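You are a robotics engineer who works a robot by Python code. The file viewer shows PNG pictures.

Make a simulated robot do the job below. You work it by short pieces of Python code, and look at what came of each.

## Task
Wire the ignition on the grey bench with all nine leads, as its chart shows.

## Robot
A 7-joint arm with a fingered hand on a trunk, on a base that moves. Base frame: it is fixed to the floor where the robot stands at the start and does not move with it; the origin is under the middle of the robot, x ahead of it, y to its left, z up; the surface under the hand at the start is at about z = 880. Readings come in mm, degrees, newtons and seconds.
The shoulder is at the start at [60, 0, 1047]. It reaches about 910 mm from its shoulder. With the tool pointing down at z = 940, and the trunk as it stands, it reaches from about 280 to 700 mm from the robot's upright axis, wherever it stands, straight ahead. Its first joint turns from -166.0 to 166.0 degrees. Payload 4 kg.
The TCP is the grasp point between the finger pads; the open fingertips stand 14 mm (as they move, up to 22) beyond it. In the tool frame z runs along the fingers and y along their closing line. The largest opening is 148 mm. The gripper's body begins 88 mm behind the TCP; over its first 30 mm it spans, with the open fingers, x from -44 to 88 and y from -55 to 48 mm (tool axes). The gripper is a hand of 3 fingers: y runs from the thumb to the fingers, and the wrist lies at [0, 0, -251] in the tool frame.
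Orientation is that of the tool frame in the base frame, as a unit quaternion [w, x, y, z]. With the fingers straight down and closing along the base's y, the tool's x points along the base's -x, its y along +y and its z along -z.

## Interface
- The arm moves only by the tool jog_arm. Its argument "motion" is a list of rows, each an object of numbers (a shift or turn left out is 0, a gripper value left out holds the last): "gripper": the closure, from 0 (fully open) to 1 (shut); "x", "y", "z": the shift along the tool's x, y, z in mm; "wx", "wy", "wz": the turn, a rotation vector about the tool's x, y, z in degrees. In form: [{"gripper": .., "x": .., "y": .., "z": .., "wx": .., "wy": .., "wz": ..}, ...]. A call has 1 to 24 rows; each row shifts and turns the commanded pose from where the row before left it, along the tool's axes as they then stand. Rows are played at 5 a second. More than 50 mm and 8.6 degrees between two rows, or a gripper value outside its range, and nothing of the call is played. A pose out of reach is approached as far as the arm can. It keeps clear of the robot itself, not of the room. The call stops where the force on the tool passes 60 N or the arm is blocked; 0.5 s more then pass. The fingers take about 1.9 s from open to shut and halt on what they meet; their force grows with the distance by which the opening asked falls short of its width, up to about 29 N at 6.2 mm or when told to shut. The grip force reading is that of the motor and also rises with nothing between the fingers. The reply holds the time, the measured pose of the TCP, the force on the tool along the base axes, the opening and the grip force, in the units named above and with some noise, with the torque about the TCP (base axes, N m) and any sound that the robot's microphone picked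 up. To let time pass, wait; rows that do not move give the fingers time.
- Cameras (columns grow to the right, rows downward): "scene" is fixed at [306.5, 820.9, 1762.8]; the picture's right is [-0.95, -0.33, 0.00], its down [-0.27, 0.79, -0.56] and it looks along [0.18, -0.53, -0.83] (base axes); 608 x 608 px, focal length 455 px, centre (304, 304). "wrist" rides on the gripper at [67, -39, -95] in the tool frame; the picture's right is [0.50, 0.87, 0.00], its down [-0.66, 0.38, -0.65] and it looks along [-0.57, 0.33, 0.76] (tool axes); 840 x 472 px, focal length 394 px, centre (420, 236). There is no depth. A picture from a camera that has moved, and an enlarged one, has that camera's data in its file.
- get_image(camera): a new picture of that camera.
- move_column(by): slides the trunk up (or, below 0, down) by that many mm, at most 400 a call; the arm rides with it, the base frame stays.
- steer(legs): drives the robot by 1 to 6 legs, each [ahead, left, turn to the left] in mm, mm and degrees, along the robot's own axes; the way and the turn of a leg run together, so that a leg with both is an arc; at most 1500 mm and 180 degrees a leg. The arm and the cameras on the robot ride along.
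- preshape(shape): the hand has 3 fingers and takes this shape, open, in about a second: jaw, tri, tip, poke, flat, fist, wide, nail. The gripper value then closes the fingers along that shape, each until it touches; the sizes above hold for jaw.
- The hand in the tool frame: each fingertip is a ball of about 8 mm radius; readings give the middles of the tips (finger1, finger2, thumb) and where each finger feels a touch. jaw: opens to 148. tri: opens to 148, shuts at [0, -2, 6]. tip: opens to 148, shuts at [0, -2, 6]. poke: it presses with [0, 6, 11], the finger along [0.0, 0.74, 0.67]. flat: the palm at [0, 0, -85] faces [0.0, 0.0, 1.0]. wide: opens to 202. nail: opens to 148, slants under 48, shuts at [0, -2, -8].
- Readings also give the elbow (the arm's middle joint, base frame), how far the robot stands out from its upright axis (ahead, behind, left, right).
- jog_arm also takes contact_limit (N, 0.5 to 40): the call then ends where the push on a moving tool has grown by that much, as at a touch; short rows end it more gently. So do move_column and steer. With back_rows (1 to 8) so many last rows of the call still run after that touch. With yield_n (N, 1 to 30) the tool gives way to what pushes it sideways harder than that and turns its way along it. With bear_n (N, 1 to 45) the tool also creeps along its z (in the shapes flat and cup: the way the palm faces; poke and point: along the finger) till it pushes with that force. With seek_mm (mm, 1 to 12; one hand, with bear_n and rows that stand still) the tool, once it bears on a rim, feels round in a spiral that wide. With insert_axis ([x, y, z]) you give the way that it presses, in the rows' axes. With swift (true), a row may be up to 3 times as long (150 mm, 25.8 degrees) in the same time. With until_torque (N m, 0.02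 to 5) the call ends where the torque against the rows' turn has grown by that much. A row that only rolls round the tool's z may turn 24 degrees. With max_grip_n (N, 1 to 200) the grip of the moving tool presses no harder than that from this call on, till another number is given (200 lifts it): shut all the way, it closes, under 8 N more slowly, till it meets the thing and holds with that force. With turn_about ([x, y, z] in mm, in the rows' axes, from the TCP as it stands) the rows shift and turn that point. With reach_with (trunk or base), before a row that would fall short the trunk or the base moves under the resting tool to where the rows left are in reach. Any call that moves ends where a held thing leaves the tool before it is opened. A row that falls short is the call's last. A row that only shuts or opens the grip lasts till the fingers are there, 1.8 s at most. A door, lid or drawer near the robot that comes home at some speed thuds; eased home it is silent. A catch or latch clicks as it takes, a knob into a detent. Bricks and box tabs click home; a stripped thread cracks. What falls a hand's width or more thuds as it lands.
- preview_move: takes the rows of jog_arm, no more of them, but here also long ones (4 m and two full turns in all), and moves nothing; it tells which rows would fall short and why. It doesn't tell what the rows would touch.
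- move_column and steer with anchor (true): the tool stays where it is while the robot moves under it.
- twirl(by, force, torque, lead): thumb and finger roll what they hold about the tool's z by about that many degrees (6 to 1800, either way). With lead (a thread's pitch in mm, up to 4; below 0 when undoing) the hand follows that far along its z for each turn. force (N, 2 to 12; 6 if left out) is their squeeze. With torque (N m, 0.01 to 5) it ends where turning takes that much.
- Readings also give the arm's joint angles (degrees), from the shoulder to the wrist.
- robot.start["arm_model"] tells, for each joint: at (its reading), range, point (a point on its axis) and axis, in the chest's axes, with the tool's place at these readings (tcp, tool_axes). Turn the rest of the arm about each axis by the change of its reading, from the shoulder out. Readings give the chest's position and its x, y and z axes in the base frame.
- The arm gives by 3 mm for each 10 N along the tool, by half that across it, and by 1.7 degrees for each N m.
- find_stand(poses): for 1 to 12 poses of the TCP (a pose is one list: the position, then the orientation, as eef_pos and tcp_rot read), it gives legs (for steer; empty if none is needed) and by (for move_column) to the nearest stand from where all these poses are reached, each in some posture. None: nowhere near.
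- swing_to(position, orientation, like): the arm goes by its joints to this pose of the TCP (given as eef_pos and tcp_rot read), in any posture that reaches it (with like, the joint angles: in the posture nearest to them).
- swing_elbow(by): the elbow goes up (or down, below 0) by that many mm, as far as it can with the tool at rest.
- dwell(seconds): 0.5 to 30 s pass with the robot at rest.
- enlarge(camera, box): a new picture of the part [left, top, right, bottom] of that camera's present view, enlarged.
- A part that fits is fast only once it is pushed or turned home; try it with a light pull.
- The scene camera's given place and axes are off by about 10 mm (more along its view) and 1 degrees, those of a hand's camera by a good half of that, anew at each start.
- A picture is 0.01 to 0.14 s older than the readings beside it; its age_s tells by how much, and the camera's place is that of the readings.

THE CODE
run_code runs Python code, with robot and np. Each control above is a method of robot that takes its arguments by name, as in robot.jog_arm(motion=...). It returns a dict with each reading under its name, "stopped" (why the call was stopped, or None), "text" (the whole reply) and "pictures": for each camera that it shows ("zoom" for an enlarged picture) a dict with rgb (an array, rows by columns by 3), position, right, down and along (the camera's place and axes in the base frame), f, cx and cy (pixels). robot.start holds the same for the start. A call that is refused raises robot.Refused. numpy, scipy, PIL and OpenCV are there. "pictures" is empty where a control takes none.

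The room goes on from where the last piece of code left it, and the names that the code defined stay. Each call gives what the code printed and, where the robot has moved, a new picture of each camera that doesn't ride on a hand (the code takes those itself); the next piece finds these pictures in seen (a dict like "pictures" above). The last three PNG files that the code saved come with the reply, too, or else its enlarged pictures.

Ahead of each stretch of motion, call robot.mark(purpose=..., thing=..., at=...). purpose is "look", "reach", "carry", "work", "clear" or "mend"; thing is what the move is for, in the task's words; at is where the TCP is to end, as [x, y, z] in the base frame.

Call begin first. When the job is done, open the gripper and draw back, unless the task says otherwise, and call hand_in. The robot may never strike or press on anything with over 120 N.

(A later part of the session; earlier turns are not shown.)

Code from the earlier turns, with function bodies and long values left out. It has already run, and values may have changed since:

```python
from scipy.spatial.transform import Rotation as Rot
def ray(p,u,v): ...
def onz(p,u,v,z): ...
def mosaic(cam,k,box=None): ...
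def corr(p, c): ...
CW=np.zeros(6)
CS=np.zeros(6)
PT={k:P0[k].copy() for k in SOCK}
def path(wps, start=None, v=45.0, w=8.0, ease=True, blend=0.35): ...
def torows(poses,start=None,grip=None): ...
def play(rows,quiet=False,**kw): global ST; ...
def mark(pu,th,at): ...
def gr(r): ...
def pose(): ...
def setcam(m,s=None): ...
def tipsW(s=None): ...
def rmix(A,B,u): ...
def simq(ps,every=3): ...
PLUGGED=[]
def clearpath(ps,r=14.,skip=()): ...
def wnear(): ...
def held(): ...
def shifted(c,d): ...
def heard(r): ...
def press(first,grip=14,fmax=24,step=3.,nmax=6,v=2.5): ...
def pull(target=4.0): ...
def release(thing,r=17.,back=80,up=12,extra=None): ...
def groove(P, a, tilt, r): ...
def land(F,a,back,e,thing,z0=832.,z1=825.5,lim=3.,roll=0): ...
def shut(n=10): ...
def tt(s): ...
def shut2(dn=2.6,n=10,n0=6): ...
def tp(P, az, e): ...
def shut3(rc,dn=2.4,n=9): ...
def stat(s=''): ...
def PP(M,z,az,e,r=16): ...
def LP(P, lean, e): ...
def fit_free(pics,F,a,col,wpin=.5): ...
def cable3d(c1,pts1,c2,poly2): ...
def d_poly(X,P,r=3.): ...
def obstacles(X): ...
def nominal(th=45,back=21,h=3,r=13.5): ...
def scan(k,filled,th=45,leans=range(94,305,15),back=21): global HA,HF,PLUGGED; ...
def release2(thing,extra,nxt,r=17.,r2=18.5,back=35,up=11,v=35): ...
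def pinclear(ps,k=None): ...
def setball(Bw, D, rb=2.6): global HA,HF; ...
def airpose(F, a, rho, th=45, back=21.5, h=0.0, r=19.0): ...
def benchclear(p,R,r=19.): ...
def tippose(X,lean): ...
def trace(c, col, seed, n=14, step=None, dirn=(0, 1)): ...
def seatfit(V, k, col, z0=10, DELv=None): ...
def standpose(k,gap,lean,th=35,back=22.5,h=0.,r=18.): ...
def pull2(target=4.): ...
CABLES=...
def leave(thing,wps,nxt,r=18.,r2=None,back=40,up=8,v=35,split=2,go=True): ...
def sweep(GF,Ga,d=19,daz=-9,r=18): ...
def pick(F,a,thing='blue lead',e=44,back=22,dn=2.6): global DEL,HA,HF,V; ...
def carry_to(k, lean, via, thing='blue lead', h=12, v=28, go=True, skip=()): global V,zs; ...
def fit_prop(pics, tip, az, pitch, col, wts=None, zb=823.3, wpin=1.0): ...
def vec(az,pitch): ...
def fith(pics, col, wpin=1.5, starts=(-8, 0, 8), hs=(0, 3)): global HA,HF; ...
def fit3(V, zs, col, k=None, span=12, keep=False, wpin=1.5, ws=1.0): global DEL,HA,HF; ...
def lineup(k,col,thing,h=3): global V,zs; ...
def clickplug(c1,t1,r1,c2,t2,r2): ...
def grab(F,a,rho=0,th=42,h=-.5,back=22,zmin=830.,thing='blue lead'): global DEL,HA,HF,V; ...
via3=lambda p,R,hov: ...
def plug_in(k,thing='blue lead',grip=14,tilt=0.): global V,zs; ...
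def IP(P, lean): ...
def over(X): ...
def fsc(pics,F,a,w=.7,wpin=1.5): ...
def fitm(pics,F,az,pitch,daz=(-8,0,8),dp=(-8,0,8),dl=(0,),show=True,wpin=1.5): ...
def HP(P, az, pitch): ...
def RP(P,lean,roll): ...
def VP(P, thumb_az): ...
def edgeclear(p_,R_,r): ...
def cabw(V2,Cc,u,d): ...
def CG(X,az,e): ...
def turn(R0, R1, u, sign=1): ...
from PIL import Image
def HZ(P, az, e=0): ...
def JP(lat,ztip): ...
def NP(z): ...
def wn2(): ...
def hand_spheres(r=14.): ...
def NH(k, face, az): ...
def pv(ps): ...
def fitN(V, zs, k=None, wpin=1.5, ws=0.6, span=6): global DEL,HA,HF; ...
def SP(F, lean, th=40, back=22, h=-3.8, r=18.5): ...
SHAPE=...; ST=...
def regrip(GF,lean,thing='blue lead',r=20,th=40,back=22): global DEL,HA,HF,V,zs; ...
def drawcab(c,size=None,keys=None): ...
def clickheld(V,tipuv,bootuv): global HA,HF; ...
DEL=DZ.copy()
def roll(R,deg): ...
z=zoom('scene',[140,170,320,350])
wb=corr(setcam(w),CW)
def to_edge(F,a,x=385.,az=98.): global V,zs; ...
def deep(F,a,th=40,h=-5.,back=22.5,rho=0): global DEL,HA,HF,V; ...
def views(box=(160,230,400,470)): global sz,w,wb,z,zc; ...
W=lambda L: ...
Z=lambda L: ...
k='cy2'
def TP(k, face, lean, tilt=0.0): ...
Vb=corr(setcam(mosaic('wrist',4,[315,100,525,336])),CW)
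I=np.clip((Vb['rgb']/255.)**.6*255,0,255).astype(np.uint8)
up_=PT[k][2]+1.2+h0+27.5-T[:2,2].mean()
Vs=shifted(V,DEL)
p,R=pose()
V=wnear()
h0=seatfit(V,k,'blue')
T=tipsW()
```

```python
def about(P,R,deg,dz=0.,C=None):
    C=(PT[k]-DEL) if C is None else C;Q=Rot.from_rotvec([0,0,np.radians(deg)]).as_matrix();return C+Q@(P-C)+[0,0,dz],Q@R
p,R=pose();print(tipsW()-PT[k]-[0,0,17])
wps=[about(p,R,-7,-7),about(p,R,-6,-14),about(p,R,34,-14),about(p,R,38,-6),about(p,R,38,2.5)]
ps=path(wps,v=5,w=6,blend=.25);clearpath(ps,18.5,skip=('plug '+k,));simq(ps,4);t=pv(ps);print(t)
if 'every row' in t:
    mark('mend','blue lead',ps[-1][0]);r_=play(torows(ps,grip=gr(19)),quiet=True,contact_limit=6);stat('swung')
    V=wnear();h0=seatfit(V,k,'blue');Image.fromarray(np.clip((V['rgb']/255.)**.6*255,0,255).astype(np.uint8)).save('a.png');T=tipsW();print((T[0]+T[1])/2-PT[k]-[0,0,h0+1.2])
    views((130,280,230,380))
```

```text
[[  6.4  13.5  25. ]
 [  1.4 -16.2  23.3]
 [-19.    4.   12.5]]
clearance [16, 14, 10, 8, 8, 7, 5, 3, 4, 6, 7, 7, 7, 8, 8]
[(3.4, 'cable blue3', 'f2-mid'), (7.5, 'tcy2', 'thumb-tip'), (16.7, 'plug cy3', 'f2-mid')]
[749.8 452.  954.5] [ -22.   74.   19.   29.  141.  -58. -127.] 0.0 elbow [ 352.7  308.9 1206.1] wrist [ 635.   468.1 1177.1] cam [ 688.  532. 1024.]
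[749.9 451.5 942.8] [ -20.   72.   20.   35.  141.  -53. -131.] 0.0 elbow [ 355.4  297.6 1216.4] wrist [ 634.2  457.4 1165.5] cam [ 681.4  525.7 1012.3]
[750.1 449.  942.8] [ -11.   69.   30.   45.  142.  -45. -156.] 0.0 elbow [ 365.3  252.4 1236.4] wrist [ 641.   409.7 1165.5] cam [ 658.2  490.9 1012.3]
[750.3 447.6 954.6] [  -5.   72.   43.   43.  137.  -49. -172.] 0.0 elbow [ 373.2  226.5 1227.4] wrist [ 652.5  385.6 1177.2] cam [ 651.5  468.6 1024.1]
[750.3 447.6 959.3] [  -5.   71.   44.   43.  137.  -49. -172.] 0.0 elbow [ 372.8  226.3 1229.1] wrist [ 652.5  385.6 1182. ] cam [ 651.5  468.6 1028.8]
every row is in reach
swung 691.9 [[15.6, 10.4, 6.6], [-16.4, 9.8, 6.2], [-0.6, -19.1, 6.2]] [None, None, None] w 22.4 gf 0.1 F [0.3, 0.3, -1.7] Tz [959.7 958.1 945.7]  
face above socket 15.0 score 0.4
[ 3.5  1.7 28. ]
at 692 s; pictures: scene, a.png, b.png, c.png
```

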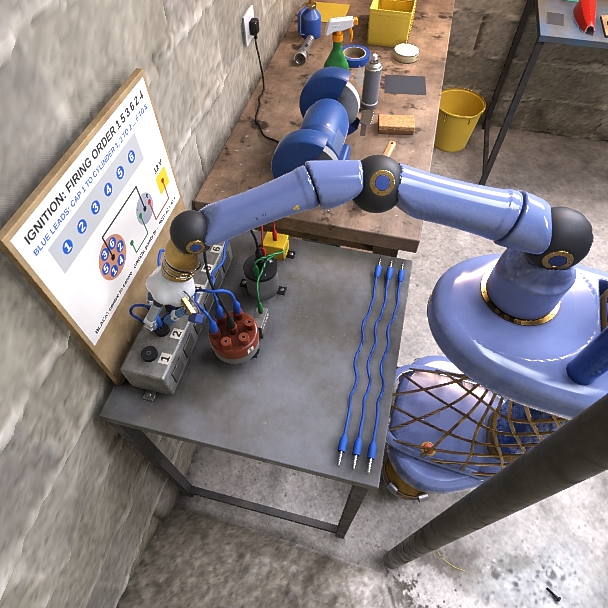

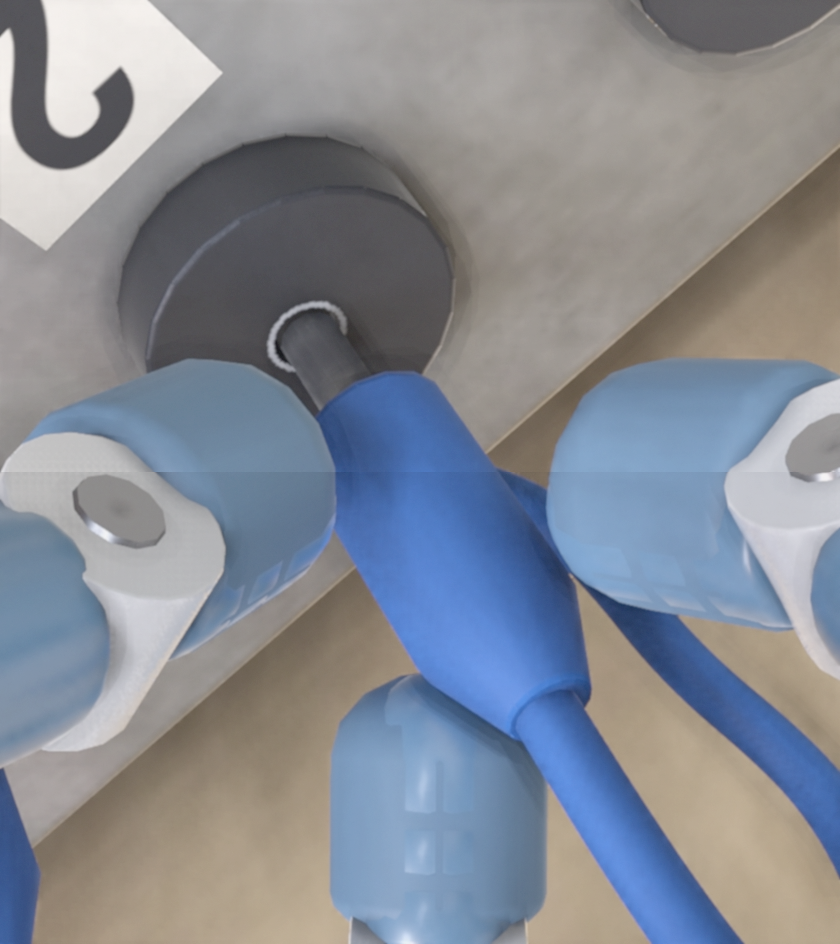

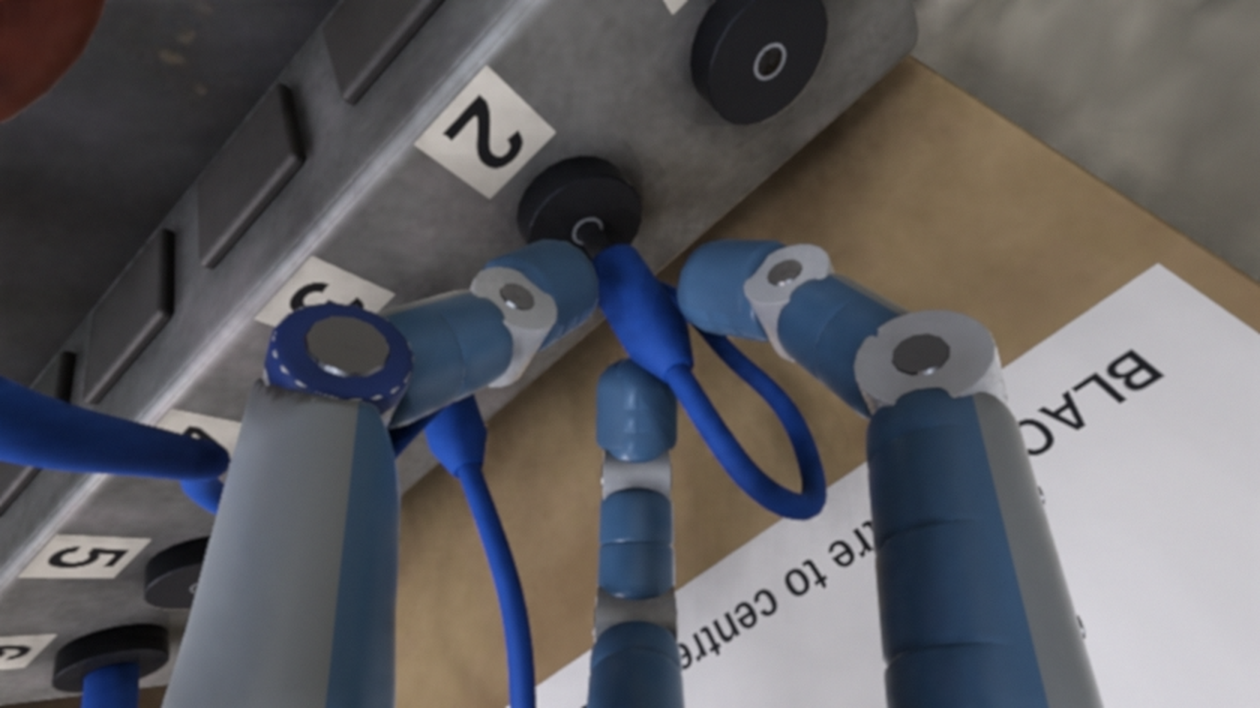

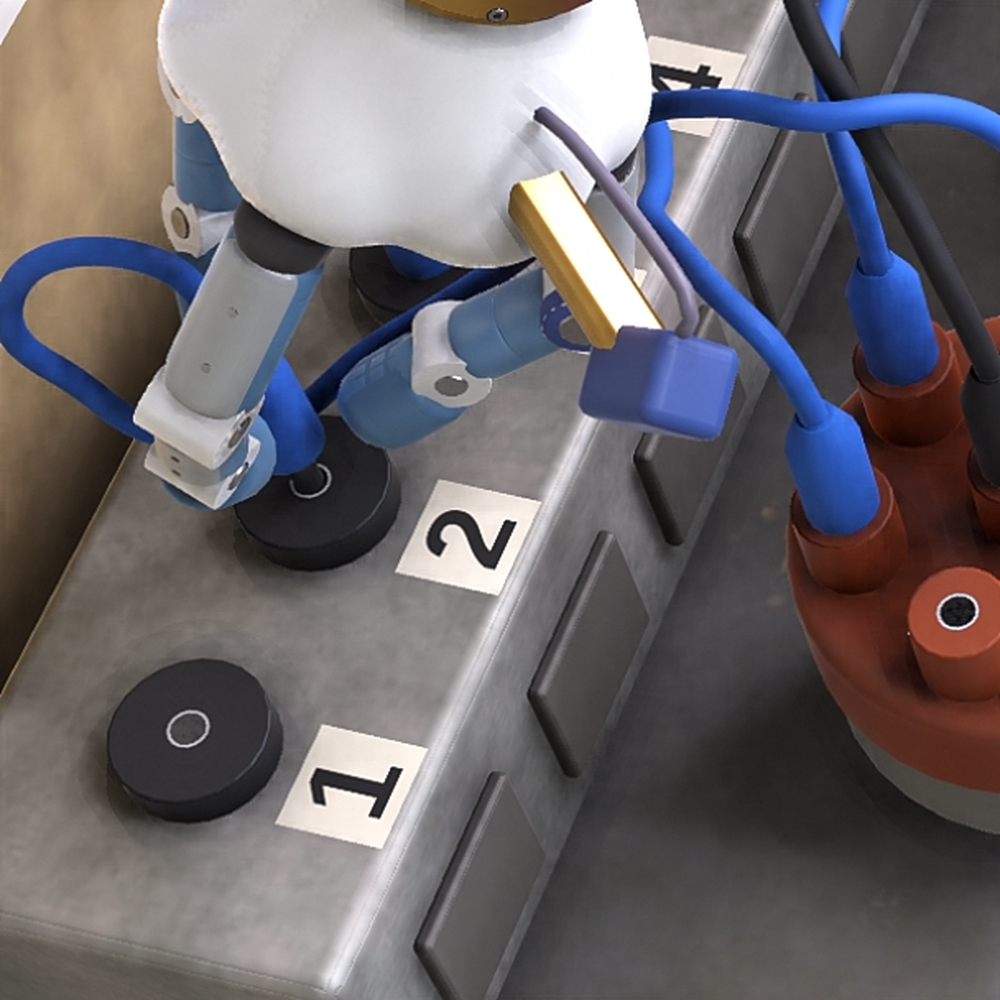

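```python
zq=shifted(corr(z,CS),-DEL);Vs=V
A=cable3d(V,[(505,492),(560,540),(650,640),(740,720),(810,790)],zq,Z([(5,320),(60,380),(150,432),(200,445),(260,435),(320,395),(370,340)]))
print(A+DEL-PT[k]-[0,0,h0])
A=cable3d(wb,W([(410,435),(225,460),(120,440),(10,420)]),zq,Z([(320,395),(370,340),(450,290),(520,265),(600,170),(655,105),(760,108),(850,113)]));print(A+DEL-PT[k]-[0,0,h0])
for u in Z([(320,395),(370,340)]): print([(onz(zq,*u,PT[k][2]+1.2+h0+dz)+DEL-PT[k]).round()[:2].tolist() for dz in(-4,0,4,8)])
```

```text
[756.9 458.5 946. ] 0.0
[788.1 457.2 932.3] 0.0
[727.  464.  984.5] 0.1
[799.8 461.2 957.5] 0.0
[799.5 462.9 968.8] 0.1
[[  0.9   7.9  15.1]
 [ 32.1   6.6   1.4]
 [-29.   13.3  53.7]
 [ 43.8  10.6  26.7]
 [ 43.5  12.3  38. ]]
[707.2 417.7 975.6] 0.1
[721.6 351.8 931.9] 0.1
[710.1 330.5 914.2] 0.0
[692.8 320.6 906.4] 0.2
[[ -48.8  -32.9   44.7]
 [ -34.4  -98.9    1.1]
 [ -45.9 -120.1  -16.7]
 [ -63.2 -130.   -24.5]]
[[2.0, -15.0], [0.0, -13.0], [-2.0, -11.0], [-4.0, -9.0]]
[[-1.0, -31.0], [-3.0, -29.0], [-6.0, -27.0], [-8.0, -25.0]]
at 692 s; pictures: none, as the robot has not moved
```

```python
p,R=pose();mark('work','blue lead',p-[0,0,18]);play(torows([(p+[.3,-.6,-2.5],R)])+[dict(gripper=gr(12.)),dict(),dict()],quiet=True,max_grip_n=13);stat('shut')
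ok=press(19,v=3.5,grip=14,nmax=4,fmax=20);stat()
if ok: pull2();PLUGGED.append(k)
V=wnear();seatfit(V,k,'blue');Image.fromarray(V['rgb']).resize((540,607)).save('a.png');views((130,280,230,380));print(ok)
```

```text
shut 693.3 [[12.6, 6.8, 5.6], [-13.4, 6.4, 5.6], [-0.2, -10.1, 3.4]] [[7.5, 5.3, 5.9], [-9.0, 3.8, 5.2], [-0.5, -5.5, 5.7]] w 12.2 gf 12.7 F [0.2, 0.5, 1.1] Tz [957.1 955.5 950.6]  
  down 15.2 F [-1.3, 0.0, 9.5] gf 13.4  
  down 15.8 F [-0.9, 1.3, 11.4] gf 14.2 heard: snap 
 695.7 [[11.8, 6.8, 6.1], [-13.1, 6.9, 5.3], [0.5, -7.5, 2.8]] [[6.8, 6.1, 4.4], [-8.6, 5.5, 4.6], [-1.4, -4.0, 6.1]] w 12.9 gf 14.2 F [-0.9, 1.3, 11.4] Tz [940.9 940.2 936.5]  heard: snap
  pull: up -0.4 F [0.5, 1.9, -2.9] [0.61, 0.49, -0.06]  
face above socket -1.0 score 0.26
True
at 698 s; pictures: scene, a.png, b.png, c.png
```

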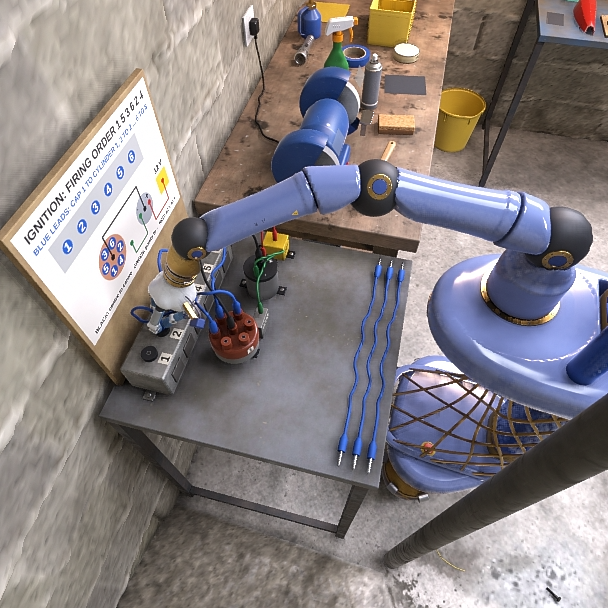

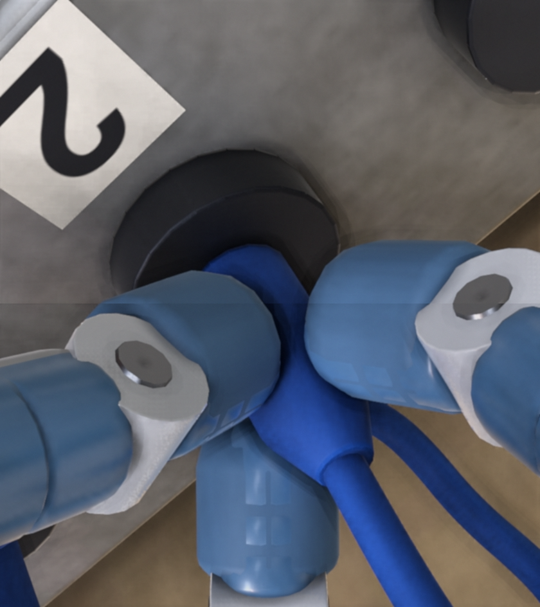

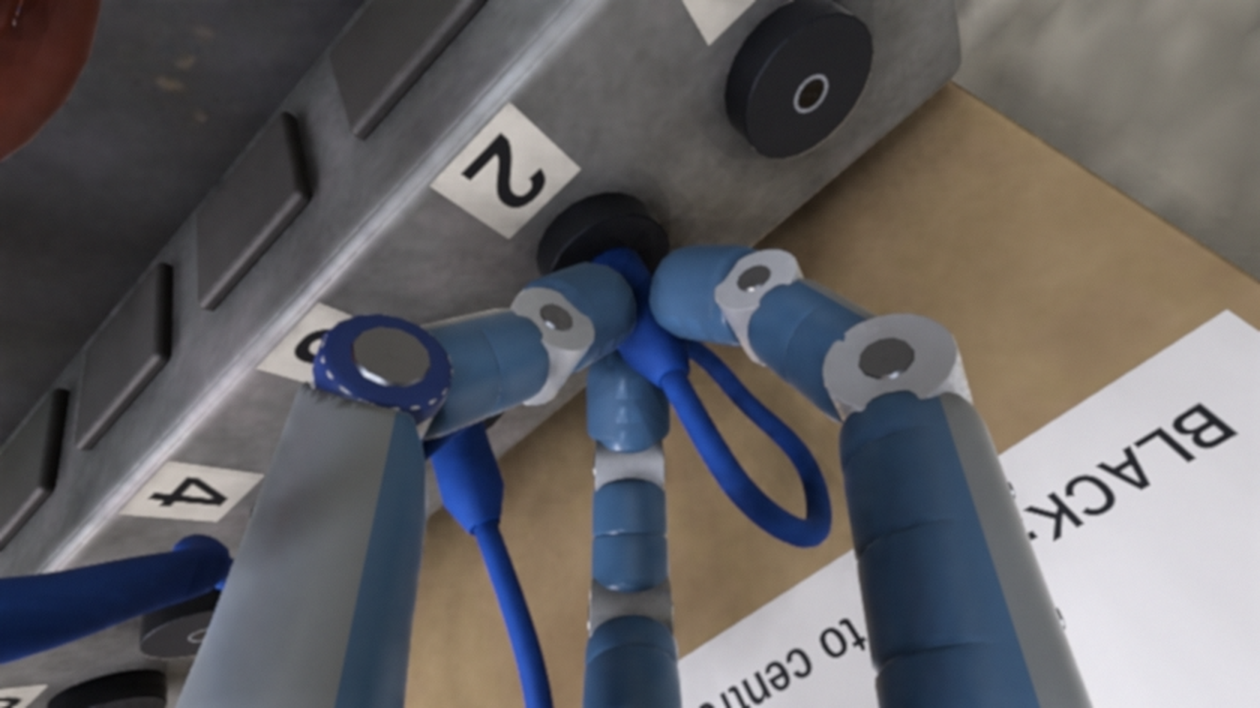

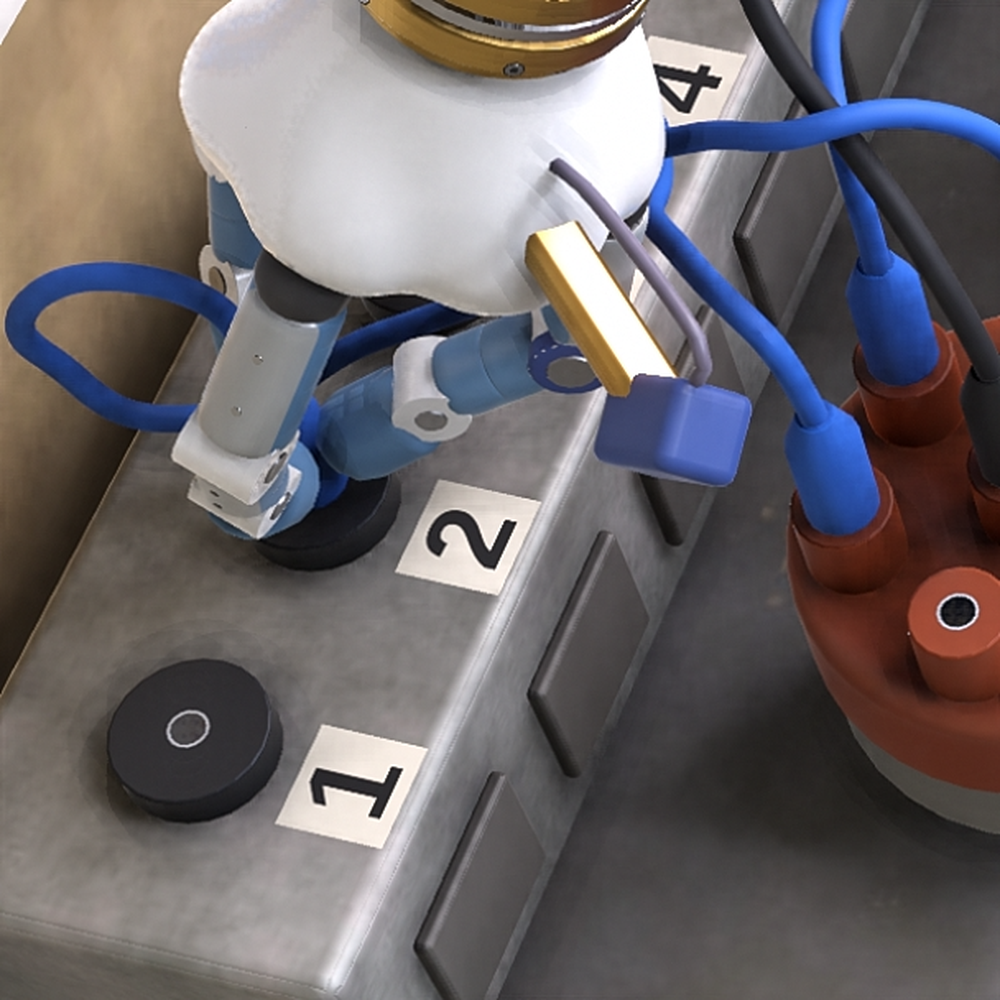

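```python
p,R=pose();r_=play(torows([(p+[0,0,2.],R),(p+[0,0,3.5],R)])+[dict(),dict()],quiet=True);print('pull',r_['force'],r_.get('mean force'),pose()[0]-p)
p,R=pose();z_=R[:,2];Rn=about(p,R,-22)[1]
ps=[(p+[0,0,-1.5],R),(p+[0,0,-1]-z_*3,R),(p-z_*14+[-2,0,0],R)]+path([(p-z_*45+[-4,2,0],rmix(R,Rn,.4)),(np.array([728,425,1050.]),Rn)],start=(p-z_*14+[-2,0,0],R),v=16,w=5)
clearpath(ps,17.5,skip=('plug cy2','tcy2'));t=pv(ps);print(t)
if 'every row' in t:
    mark('clear','blue lead',ps[-1][0]);r_=play(torows(ps,grip=gr(17.5)),quiet=True,contact_limit=7);stat('up');print(ST['joint angles']);views((120,220,290,390))
```

```text
pull [1.1, 2.4, -5.9] [0.52, 2.05, -5.93] [ 0.5 -1.2  3. ]
clearance [6, 5, 0, -1, -3, 6, 19, 29, 37, 40, 40]
[(-2.6, 'cable blue3', 'thumb-mid'), (28.6, 'cable black', 'thumb-palm'), (30.2, 'plug cap3', 'thumb-mid')]
every row is in reach
up 704.4 [[15.1, 8.8, 6.5], [-14.7, 8.9, 5.5], [-0.4, -16.4, 6.0]] [None, None, None] w 19.3 gf 0.0 F [-0.1, -0.1, 0.6] Tz [1051.7 1051.  1039.8]  
[-5.5, 56.9, 40.1, 53.4, 132.6, -54.8, -141.9]
at 704 s; pictures: scene, b.png, c.png
```

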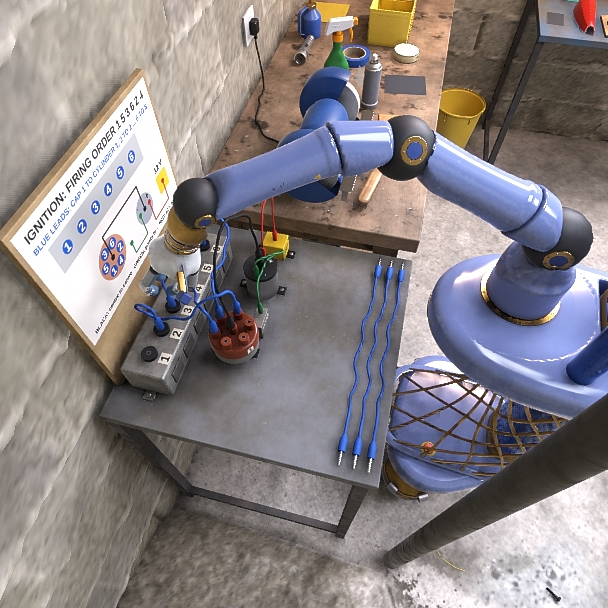

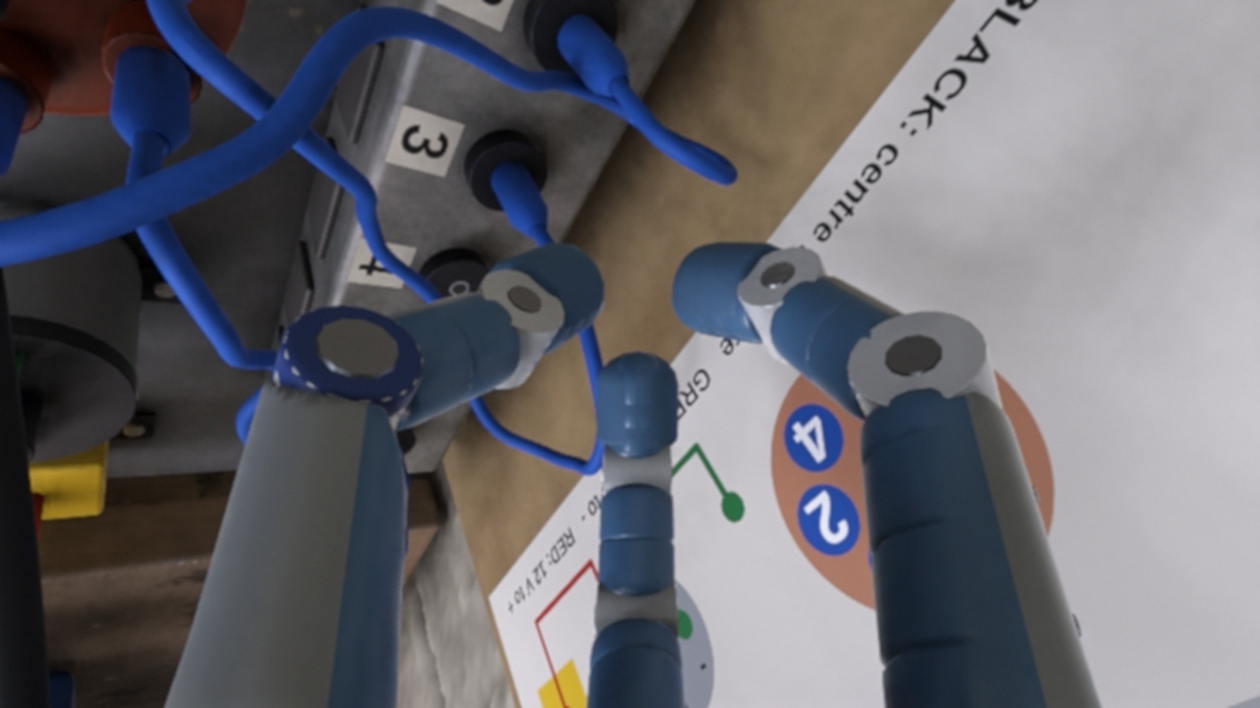

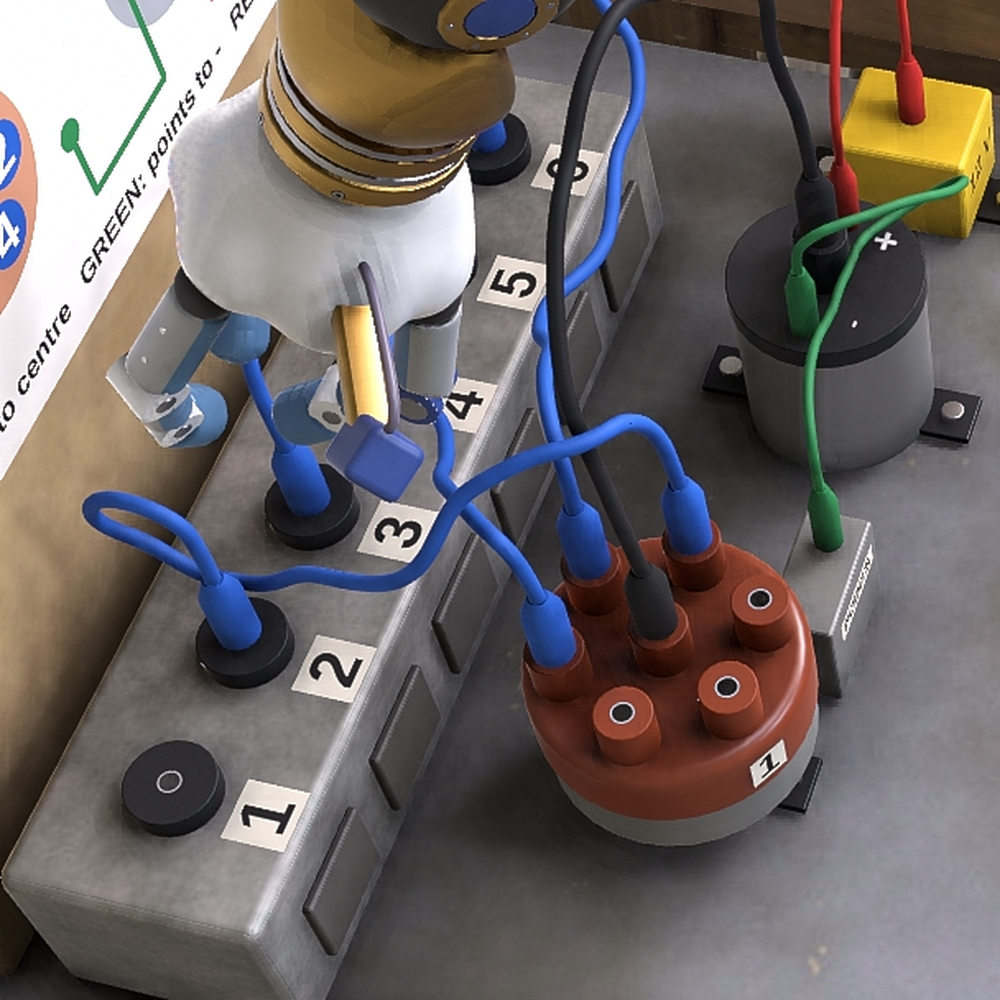

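```python
import inspect
print(pose(), SHAPE, PLUGGED)
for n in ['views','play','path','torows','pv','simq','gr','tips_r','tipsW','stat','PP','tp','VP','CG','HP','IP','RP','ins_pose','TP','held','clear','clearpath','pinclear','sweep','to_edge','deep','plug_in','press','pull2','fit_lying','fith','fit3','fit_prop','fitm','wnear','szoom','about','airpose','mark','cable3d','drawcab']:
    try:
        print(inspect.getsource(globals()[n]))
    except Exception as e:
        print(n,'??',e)
```

```text
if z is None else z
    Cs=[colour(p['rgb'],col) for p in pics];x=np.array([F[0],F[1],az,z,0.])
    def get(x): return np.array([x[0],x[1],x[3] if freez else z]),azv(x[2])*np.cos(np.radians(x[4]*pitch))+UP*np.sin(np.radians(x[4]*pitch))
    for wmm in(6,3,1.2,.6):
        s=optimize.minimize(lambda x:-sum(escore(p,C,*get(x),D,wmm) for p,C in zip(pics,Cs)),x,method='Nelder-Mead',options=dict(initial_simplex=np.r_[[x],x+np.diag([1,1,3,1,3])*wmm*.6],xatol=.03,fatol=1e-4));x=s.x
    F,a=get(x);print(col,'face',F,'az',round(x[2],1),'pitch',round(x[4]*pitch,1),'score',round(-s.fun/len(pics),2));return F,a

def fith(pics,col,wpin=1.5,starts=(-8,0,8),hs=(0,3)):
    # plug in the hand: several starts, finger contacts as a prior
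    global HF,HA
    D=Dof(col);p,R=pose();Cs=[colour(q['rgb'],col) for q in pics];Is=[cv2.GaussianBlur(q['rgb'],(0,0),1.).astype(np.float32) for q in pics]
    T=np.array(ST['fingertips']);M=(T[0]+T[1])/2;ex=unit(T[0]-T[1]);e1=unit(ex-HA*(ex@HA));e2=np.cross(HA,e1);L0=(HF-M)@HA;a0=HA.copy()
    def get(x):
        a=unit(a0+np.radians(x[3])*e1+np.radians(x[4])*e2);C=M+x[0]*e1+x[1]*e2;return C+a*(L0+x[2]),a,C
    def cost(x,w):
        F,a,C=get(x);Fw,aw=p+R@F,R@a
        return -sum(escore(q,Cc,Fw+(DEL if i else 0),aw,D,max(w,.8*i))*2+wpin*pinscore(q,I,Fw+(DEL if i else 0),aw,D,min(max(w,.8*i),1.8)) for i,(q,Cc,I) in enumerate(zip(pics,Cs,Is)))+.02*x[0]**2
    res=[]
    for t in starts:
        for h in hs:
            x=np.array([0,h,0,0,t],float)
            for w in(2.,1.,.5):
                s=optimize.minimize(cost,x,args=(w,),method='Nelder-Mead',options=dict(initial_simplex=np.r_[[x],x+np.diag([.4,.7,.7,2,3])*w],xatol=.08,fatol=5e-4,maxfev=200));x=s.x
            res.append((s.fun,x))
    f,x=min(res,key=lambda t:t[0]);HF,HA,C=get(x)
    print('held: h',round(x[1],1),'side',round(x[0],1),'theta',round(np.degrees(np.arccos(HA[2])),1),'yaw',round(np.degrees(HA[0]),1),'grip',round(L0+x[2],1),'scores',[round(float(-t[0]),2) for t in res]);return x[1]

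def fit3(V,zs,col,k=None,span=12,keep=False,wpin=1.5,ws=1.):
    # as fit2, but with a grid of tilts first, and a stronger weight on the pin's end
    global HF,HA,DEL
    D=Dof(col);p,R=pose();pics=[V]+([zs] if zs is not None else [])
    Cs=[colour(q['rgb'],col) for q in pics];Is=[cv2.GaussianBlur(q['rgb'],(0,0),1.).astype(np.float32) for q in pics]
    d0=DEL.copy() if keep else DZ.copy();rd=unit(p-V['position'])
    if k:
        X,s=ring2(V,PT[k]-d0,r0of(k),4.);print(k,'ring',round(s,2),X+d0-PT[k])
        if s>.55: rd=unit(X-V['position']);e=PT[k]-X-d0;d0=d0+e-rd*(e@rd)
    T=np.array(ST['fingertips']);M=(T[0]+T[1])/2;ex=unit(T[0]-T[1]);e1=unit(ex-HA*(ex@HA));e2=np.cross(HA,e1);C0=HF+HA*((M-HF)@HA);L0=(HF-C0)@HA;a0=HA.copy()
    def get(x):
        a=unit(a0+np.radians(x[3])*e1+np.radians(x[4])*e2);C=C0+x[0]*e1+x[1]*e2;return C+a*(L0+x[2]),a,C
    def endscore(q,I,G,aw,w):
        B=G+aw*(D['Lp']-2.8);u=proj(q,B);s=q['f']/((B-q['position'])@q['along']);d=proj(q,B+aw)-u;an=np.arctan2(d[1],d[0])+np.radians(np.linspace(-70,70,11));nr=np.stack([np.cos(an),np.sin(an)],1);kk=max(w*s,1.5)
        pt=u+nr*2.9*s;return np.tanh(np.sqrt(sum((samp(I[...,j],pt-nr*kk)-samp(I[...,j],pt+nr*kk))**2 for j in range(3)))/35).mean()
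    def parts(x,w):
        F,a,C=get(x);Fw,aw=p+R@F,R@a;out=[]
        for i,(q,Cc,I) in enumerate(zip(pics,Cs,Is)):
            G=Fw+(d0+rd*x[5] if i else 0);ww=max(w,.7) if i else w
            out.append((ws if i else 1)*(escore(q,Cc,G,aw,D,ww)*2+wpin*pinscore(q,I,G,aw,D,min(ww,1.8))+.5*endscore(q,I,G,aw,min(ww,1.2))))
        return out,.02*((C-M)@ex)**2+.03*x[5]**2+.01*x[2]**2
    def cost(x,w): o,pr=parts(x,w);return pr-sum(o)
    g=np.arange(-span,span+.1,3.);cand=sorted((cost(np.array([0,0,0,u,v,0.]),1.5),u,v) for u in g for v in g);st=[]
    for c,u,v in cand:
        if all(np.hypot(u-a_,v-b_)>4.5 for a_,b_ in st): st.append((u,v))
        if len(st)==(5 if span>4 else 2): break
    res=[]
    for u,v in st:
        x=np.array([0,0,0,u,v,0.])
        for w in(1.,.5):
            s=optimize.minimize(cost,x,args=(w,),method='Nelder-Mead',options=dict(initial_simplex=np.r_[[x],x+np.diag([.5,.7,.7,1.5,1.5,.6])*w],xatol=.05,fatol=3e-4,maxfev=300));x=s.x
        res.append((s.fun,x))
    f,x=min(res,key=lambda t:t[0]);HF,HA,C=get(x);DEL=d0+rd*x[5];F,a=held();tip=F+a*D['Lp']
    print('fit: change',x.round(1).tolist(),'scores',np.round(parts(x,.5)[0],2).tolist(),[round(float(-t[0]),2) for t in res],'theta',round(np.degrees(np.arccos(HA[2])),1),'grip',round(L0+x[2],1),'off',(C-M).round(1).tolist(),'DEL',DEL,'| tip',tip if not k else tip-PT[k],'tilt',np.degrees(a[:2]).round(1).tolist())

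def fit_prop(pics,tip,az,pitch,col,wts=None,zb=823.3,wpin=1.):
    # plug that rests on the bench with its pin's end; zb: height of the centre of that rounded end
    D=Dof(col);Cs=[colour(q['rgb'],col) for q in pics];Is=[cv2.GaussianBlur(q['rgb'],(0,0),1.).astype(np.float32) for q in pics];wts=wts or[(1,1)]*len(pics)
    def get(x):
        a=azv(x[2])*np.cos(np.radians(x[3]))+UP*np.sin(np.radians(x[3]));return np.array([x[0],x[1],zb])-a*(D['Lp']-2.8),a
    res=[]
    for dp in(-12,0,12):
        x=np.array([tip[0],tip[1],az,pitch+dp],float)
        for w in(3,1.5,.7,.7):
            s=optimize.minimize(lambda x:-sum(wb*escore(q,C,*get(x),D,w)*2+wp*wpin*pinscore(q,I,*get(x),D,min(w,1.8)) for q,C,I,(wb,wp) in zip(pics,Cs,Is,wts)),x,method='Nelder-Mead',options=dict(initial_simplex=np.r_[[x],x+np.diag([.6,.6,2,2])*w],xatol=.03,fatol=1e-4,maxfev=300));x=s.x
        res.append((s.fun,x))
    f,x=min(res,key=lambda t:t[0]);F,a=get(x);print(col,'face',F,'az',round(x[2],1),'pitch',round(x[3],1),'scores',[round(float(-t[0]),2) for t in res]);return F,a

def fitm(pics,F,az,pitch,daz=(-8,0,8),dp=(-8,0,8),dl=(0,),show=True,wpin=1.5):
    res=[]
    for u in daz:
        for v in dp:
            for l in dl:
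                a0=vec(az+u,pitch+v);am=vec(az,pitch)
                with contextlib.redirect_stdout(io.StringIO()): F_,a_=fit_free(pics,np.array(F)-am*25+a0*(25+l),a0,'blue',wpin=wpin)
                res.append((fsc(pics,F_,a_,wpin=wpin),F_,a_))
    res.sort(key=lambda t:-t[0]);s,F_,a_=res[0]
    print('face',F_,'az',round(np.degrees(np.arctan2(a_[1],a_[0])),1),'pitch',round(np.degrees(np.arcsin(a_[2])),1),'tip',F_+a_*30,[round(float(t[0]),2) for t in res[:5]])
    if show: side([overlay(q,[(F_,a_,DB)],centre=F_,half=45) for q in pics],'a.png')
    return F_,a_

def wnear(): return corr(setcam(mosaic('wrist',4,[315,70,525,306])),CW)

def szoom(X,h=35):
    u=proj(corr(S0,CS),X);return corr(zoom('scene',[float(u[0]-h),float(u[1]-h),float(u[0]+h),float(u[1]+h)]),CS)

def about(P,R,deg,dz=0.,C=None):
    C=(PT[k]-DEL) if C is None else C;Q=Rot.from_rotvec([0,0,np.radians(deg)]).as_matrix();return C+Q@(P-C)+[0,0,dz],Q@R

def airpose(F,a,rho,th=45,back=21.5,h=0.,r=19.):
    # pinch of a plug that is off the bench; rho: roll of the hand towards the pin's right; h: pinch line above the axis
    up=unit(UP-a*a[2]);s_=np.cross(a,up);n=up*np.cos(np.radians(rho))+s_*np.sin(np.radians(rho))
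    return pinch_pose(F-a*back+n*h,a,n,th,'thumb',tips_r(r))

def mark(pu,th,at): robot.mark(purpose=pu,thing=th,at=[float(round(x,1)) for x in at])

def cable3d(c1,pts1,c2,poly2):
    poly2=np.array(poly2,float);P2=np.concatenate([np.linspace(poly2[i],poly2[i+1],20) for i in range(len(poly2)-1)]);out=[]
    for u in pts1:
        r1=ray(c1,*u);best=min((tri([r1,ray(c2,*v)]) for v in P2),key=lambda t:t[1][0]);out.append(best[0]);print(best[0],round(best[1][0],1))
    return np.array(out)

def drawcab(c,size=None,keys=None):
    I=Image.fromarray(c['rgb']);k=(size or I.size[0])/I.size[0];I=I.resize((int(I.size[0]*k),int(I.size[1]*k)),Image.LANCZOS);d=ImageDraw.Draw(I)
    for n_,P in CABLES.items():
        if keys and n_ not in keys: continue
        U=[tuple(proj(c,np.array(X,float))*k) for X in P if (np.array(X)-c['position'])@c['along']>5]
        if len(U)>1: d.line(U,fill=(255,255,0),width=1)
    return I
at 704 s; pictures: none, as the robot has not moved
```

```python
print(pose(), SHAPE, PLUGGED)
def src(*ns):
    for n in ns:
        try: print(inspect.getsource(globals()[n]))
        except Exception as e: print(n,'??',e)
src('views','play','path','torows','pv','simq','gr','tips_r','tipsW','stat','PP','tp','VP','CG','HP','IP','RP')
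```

```text
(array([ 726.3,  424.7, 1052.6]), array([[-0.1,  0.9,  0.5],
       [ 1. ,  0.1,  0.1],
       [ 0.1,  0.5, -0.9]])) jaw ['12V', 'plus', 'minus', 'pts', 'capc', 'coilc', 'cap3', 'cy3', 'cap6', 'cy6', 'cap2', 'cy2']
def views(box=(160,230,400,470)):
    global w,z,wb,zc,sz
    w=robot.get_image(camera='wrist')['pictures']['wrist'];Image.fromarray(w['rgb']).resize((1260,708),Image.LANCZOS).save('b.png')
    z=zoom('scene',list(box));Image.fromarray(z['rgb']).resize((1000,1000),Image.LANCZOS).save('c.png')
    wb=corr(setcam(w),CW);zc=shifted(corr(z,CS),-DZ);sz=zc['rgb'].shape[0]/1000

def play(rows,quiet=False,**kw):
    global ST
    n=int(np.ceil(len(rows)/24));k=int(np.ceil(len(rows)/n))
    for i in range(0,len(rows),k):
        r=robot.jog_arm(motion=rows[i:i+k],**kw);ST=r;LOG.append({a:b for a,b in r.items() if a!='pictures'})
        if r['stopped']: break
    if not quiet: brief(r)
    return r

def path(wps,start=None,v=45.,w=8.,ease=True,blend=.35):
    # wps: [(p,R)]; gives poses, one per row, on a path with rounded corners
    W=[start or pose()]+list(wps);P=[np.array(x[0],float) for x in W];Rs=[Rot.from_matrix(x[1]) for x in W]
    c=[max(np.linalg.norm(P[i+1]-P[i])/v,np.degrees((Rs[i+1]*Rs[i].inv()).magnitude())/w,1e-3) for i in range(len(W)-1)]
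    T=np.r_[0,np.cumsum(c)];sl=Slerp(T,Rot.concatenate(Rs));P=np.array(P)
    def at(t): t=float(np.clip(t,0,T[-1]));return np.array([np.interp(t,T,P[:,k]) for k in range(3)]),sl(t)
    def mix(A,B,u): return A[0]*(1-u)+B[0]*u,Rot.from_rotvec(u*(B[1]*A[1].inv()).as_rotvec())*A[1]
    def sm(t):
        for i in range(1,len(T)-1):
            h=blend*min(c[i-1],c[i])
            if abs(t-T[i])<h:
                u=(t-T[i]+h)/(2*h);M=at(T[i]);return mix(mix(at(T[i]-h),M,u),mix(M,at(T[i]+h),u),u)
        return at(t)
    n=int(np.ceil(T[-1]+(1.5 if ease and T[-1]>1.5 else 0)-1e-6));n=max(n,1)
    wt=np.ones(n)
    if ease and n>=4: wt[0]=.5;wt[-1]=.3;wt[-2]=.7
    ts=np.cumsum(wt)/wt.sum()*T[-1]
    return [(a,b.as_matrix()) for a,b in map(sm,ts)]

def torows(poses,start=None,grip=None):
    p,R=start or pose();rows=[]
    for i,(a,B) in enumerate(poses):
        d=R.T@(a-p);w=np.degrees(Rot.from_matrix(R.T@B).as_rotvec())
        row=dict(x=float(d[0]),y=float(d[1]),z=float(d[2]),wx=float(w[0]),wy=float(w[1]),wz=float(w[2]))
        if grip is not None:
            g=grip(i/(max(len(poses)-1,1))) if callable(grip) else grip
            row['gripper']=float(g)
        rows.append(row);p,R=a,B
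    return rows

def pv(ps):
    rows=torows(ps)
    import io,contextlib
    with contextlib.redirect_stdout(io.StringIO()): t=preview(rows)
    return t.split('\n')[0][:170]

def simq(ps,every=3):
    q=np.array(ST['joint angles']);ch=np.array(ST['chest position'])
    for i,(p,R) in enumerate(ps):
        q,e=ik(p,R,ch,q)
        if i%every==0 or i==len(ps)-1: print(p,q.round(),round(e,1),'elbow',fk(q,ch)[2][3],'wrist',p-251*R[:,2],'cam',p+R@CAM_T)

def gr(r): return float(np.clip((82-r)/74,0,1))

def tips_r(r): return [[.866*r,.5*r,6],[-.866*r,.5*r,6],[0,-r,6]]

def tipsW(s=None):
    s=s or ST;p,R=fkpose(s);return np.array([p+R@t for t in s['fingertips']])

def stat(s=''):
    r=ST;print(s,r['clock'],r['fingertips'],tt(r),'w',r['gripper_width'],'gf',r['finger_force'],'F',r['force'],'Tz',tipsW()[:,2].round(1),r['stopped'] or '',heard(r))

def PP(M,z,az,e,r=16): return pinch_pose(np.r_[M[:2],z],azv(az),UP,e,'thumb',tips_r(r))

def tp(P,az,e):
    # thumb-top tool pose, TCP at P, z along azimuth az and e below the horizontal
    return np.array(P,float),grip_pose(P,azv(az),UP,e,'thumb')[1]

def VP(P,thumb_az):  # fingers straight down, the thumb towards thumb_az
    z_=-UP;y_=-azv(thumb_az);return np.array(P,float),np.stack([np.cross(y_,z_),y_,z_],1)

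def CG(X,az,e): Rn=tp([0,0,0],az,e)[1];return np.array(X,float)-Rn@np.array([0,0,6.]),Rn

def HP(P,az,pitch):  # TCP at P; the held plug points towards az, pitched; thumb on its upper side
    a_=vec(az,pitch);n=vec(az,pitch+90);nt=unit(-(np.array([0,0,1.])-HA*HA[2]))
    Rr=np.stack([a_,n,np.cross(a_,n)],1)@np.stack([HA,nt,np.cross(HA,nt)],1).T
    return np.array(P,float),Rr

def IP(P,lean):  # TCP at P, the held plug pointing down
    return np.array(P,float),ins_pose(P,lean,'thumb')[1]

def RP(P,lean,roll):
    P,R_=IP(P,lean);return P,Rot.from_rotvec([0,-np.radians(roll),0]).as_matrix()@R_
at 704 s; pictures: none, as the robot has not moved
```

```python
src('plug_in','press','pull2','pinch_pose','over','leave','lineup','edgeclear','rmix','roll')
for k_,v in CABLES.items(): print(k_,np.round(np.array(v,float)).astype(int).tolist())
print({k_:np.round(v,1).tolist() for k_,v in PT.items()})
```

```text
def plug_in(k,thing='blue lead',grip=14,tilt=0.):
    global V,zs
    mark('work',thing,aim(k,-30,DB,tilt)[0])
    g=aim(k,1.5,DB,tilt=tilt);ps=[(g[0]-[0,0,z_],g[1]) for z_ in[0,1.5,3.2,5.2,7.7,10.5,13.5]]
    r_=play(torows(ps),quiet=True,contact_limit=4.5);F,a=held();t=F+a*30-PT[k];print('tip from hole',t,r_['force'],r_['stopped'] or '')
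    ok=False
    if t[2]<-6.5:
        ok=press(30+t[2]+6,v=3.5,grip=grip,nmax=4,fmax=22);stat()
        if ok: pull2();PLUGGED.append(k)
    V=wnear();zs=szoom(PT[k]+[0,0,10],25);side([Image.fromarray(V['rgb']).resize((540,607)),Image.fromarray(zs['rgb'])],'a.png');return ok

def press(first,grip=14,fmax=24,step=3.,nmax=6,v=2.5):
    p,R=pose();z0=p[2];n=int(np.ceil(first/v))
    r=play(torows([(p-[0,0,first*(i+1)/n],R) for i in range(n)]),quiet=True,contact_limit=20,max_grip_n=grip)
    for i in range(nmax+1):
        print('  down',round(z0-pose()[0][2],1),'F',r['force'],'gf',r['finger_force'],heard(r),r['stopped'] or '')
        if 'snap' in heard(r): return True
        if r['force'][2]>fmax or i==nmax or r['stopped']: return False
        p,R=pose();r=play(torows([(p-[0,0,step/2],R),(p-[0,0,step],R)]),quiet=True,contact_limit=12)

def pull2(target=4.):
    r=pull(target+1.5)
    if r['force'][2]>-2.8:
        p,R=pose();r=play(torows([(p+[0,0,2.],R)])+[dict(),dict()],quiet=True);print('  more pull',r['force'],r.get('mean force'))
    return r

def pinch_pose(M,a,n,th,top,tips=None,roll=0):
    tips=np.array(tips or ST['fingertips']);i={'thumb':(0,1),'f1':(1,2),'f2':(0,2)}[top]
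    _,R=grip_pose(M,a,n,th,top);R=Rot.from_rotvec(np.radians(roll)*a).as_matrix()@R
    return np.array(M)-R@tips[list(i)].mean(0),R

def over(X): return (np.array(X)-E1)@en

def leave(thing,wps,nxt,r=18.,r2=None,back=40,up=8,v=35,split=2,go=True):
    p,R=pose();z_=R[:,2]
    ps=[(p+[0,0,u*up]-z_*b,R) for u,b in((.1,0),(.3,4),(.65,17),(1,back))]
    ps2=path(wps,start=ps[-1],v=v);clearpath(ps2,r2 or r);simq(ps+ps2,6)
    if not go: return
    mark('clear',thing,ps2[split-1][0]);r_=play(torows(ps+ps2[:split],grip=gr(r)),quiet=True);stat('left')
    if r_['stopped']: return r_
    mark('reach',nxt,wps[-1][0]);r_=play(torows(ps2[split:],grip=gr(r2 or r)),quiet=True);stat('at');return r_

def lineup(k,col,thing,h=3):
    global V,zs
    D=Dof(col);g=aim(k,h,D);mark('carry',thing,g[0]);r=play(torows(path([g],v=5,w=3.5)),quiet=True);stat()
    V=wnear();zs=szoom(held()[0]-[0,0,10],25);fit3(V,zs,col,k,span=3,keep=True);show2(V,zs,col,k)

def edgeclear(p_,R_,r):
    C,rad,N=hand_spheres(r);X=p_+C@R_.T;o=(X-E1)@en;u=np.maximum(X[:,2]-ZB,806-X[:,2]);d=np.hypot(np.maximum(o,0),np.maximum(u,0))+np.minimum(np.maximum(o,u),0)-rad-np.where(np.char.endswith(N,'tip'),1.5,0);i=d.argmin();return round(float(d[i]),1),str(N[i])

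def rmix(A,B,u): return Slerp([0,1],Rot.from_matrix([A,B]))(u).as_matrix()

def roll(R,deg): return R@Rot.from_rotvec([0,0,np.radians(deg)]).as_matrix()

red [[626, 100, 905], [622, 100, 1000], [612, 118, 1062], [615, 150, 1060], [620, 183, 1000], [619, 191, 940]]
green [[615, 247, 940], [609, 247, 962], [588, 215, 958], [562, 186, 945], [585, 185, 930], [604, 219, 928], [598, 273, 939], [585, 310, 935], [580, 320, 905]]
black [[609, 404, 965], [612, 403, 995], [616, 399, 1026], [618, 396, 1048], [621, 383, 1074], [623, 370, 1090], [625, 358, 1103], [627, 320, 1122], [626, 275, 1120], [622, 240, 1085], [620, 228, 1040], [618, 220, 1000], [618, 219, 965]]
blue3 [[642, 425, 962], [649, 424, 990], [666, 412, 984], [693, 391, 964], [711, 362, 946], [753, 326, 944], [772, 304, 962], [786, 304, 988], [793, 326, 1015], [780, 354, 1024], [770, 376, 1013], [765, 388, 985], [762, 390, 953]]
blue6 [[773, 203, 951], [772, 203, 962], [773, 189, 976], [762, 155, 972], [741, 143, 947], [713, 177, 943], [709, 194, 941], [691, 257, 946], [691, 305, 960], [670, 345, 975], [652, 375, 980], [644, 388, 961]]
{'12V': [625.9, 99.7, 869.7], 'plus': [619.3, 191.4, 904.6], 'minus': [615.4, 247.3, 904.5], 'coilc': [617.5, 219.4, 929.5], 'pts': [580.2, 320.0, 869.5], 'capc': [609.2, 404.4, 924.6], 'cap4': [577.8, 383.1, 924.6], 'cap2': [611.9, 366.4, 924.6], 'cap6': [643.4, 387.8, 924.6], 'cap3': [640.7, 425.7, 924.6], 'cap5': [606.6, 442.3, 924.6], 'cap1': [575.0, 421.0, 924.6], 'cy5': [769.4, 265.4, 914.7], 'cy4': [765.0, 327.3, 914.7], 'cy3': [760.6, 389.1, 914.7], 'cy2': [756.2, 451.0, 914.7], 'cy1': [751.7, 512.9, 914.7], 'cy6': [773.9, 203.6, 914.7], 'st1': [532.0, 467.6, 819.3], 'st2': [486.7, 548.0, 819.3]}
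at 704 s; pictures: none, as the robot has not moved
```

```python
views((140,200,420,480))
s_=robot.get_image(camera='scene')['pictures']['scene'];Image.fromarray(s_['rgb']).resize((1216,1216),Image.LANCZOS).save('a.png')
```

```text
at 704 s; pictures: b.png, c.png, a.png
```

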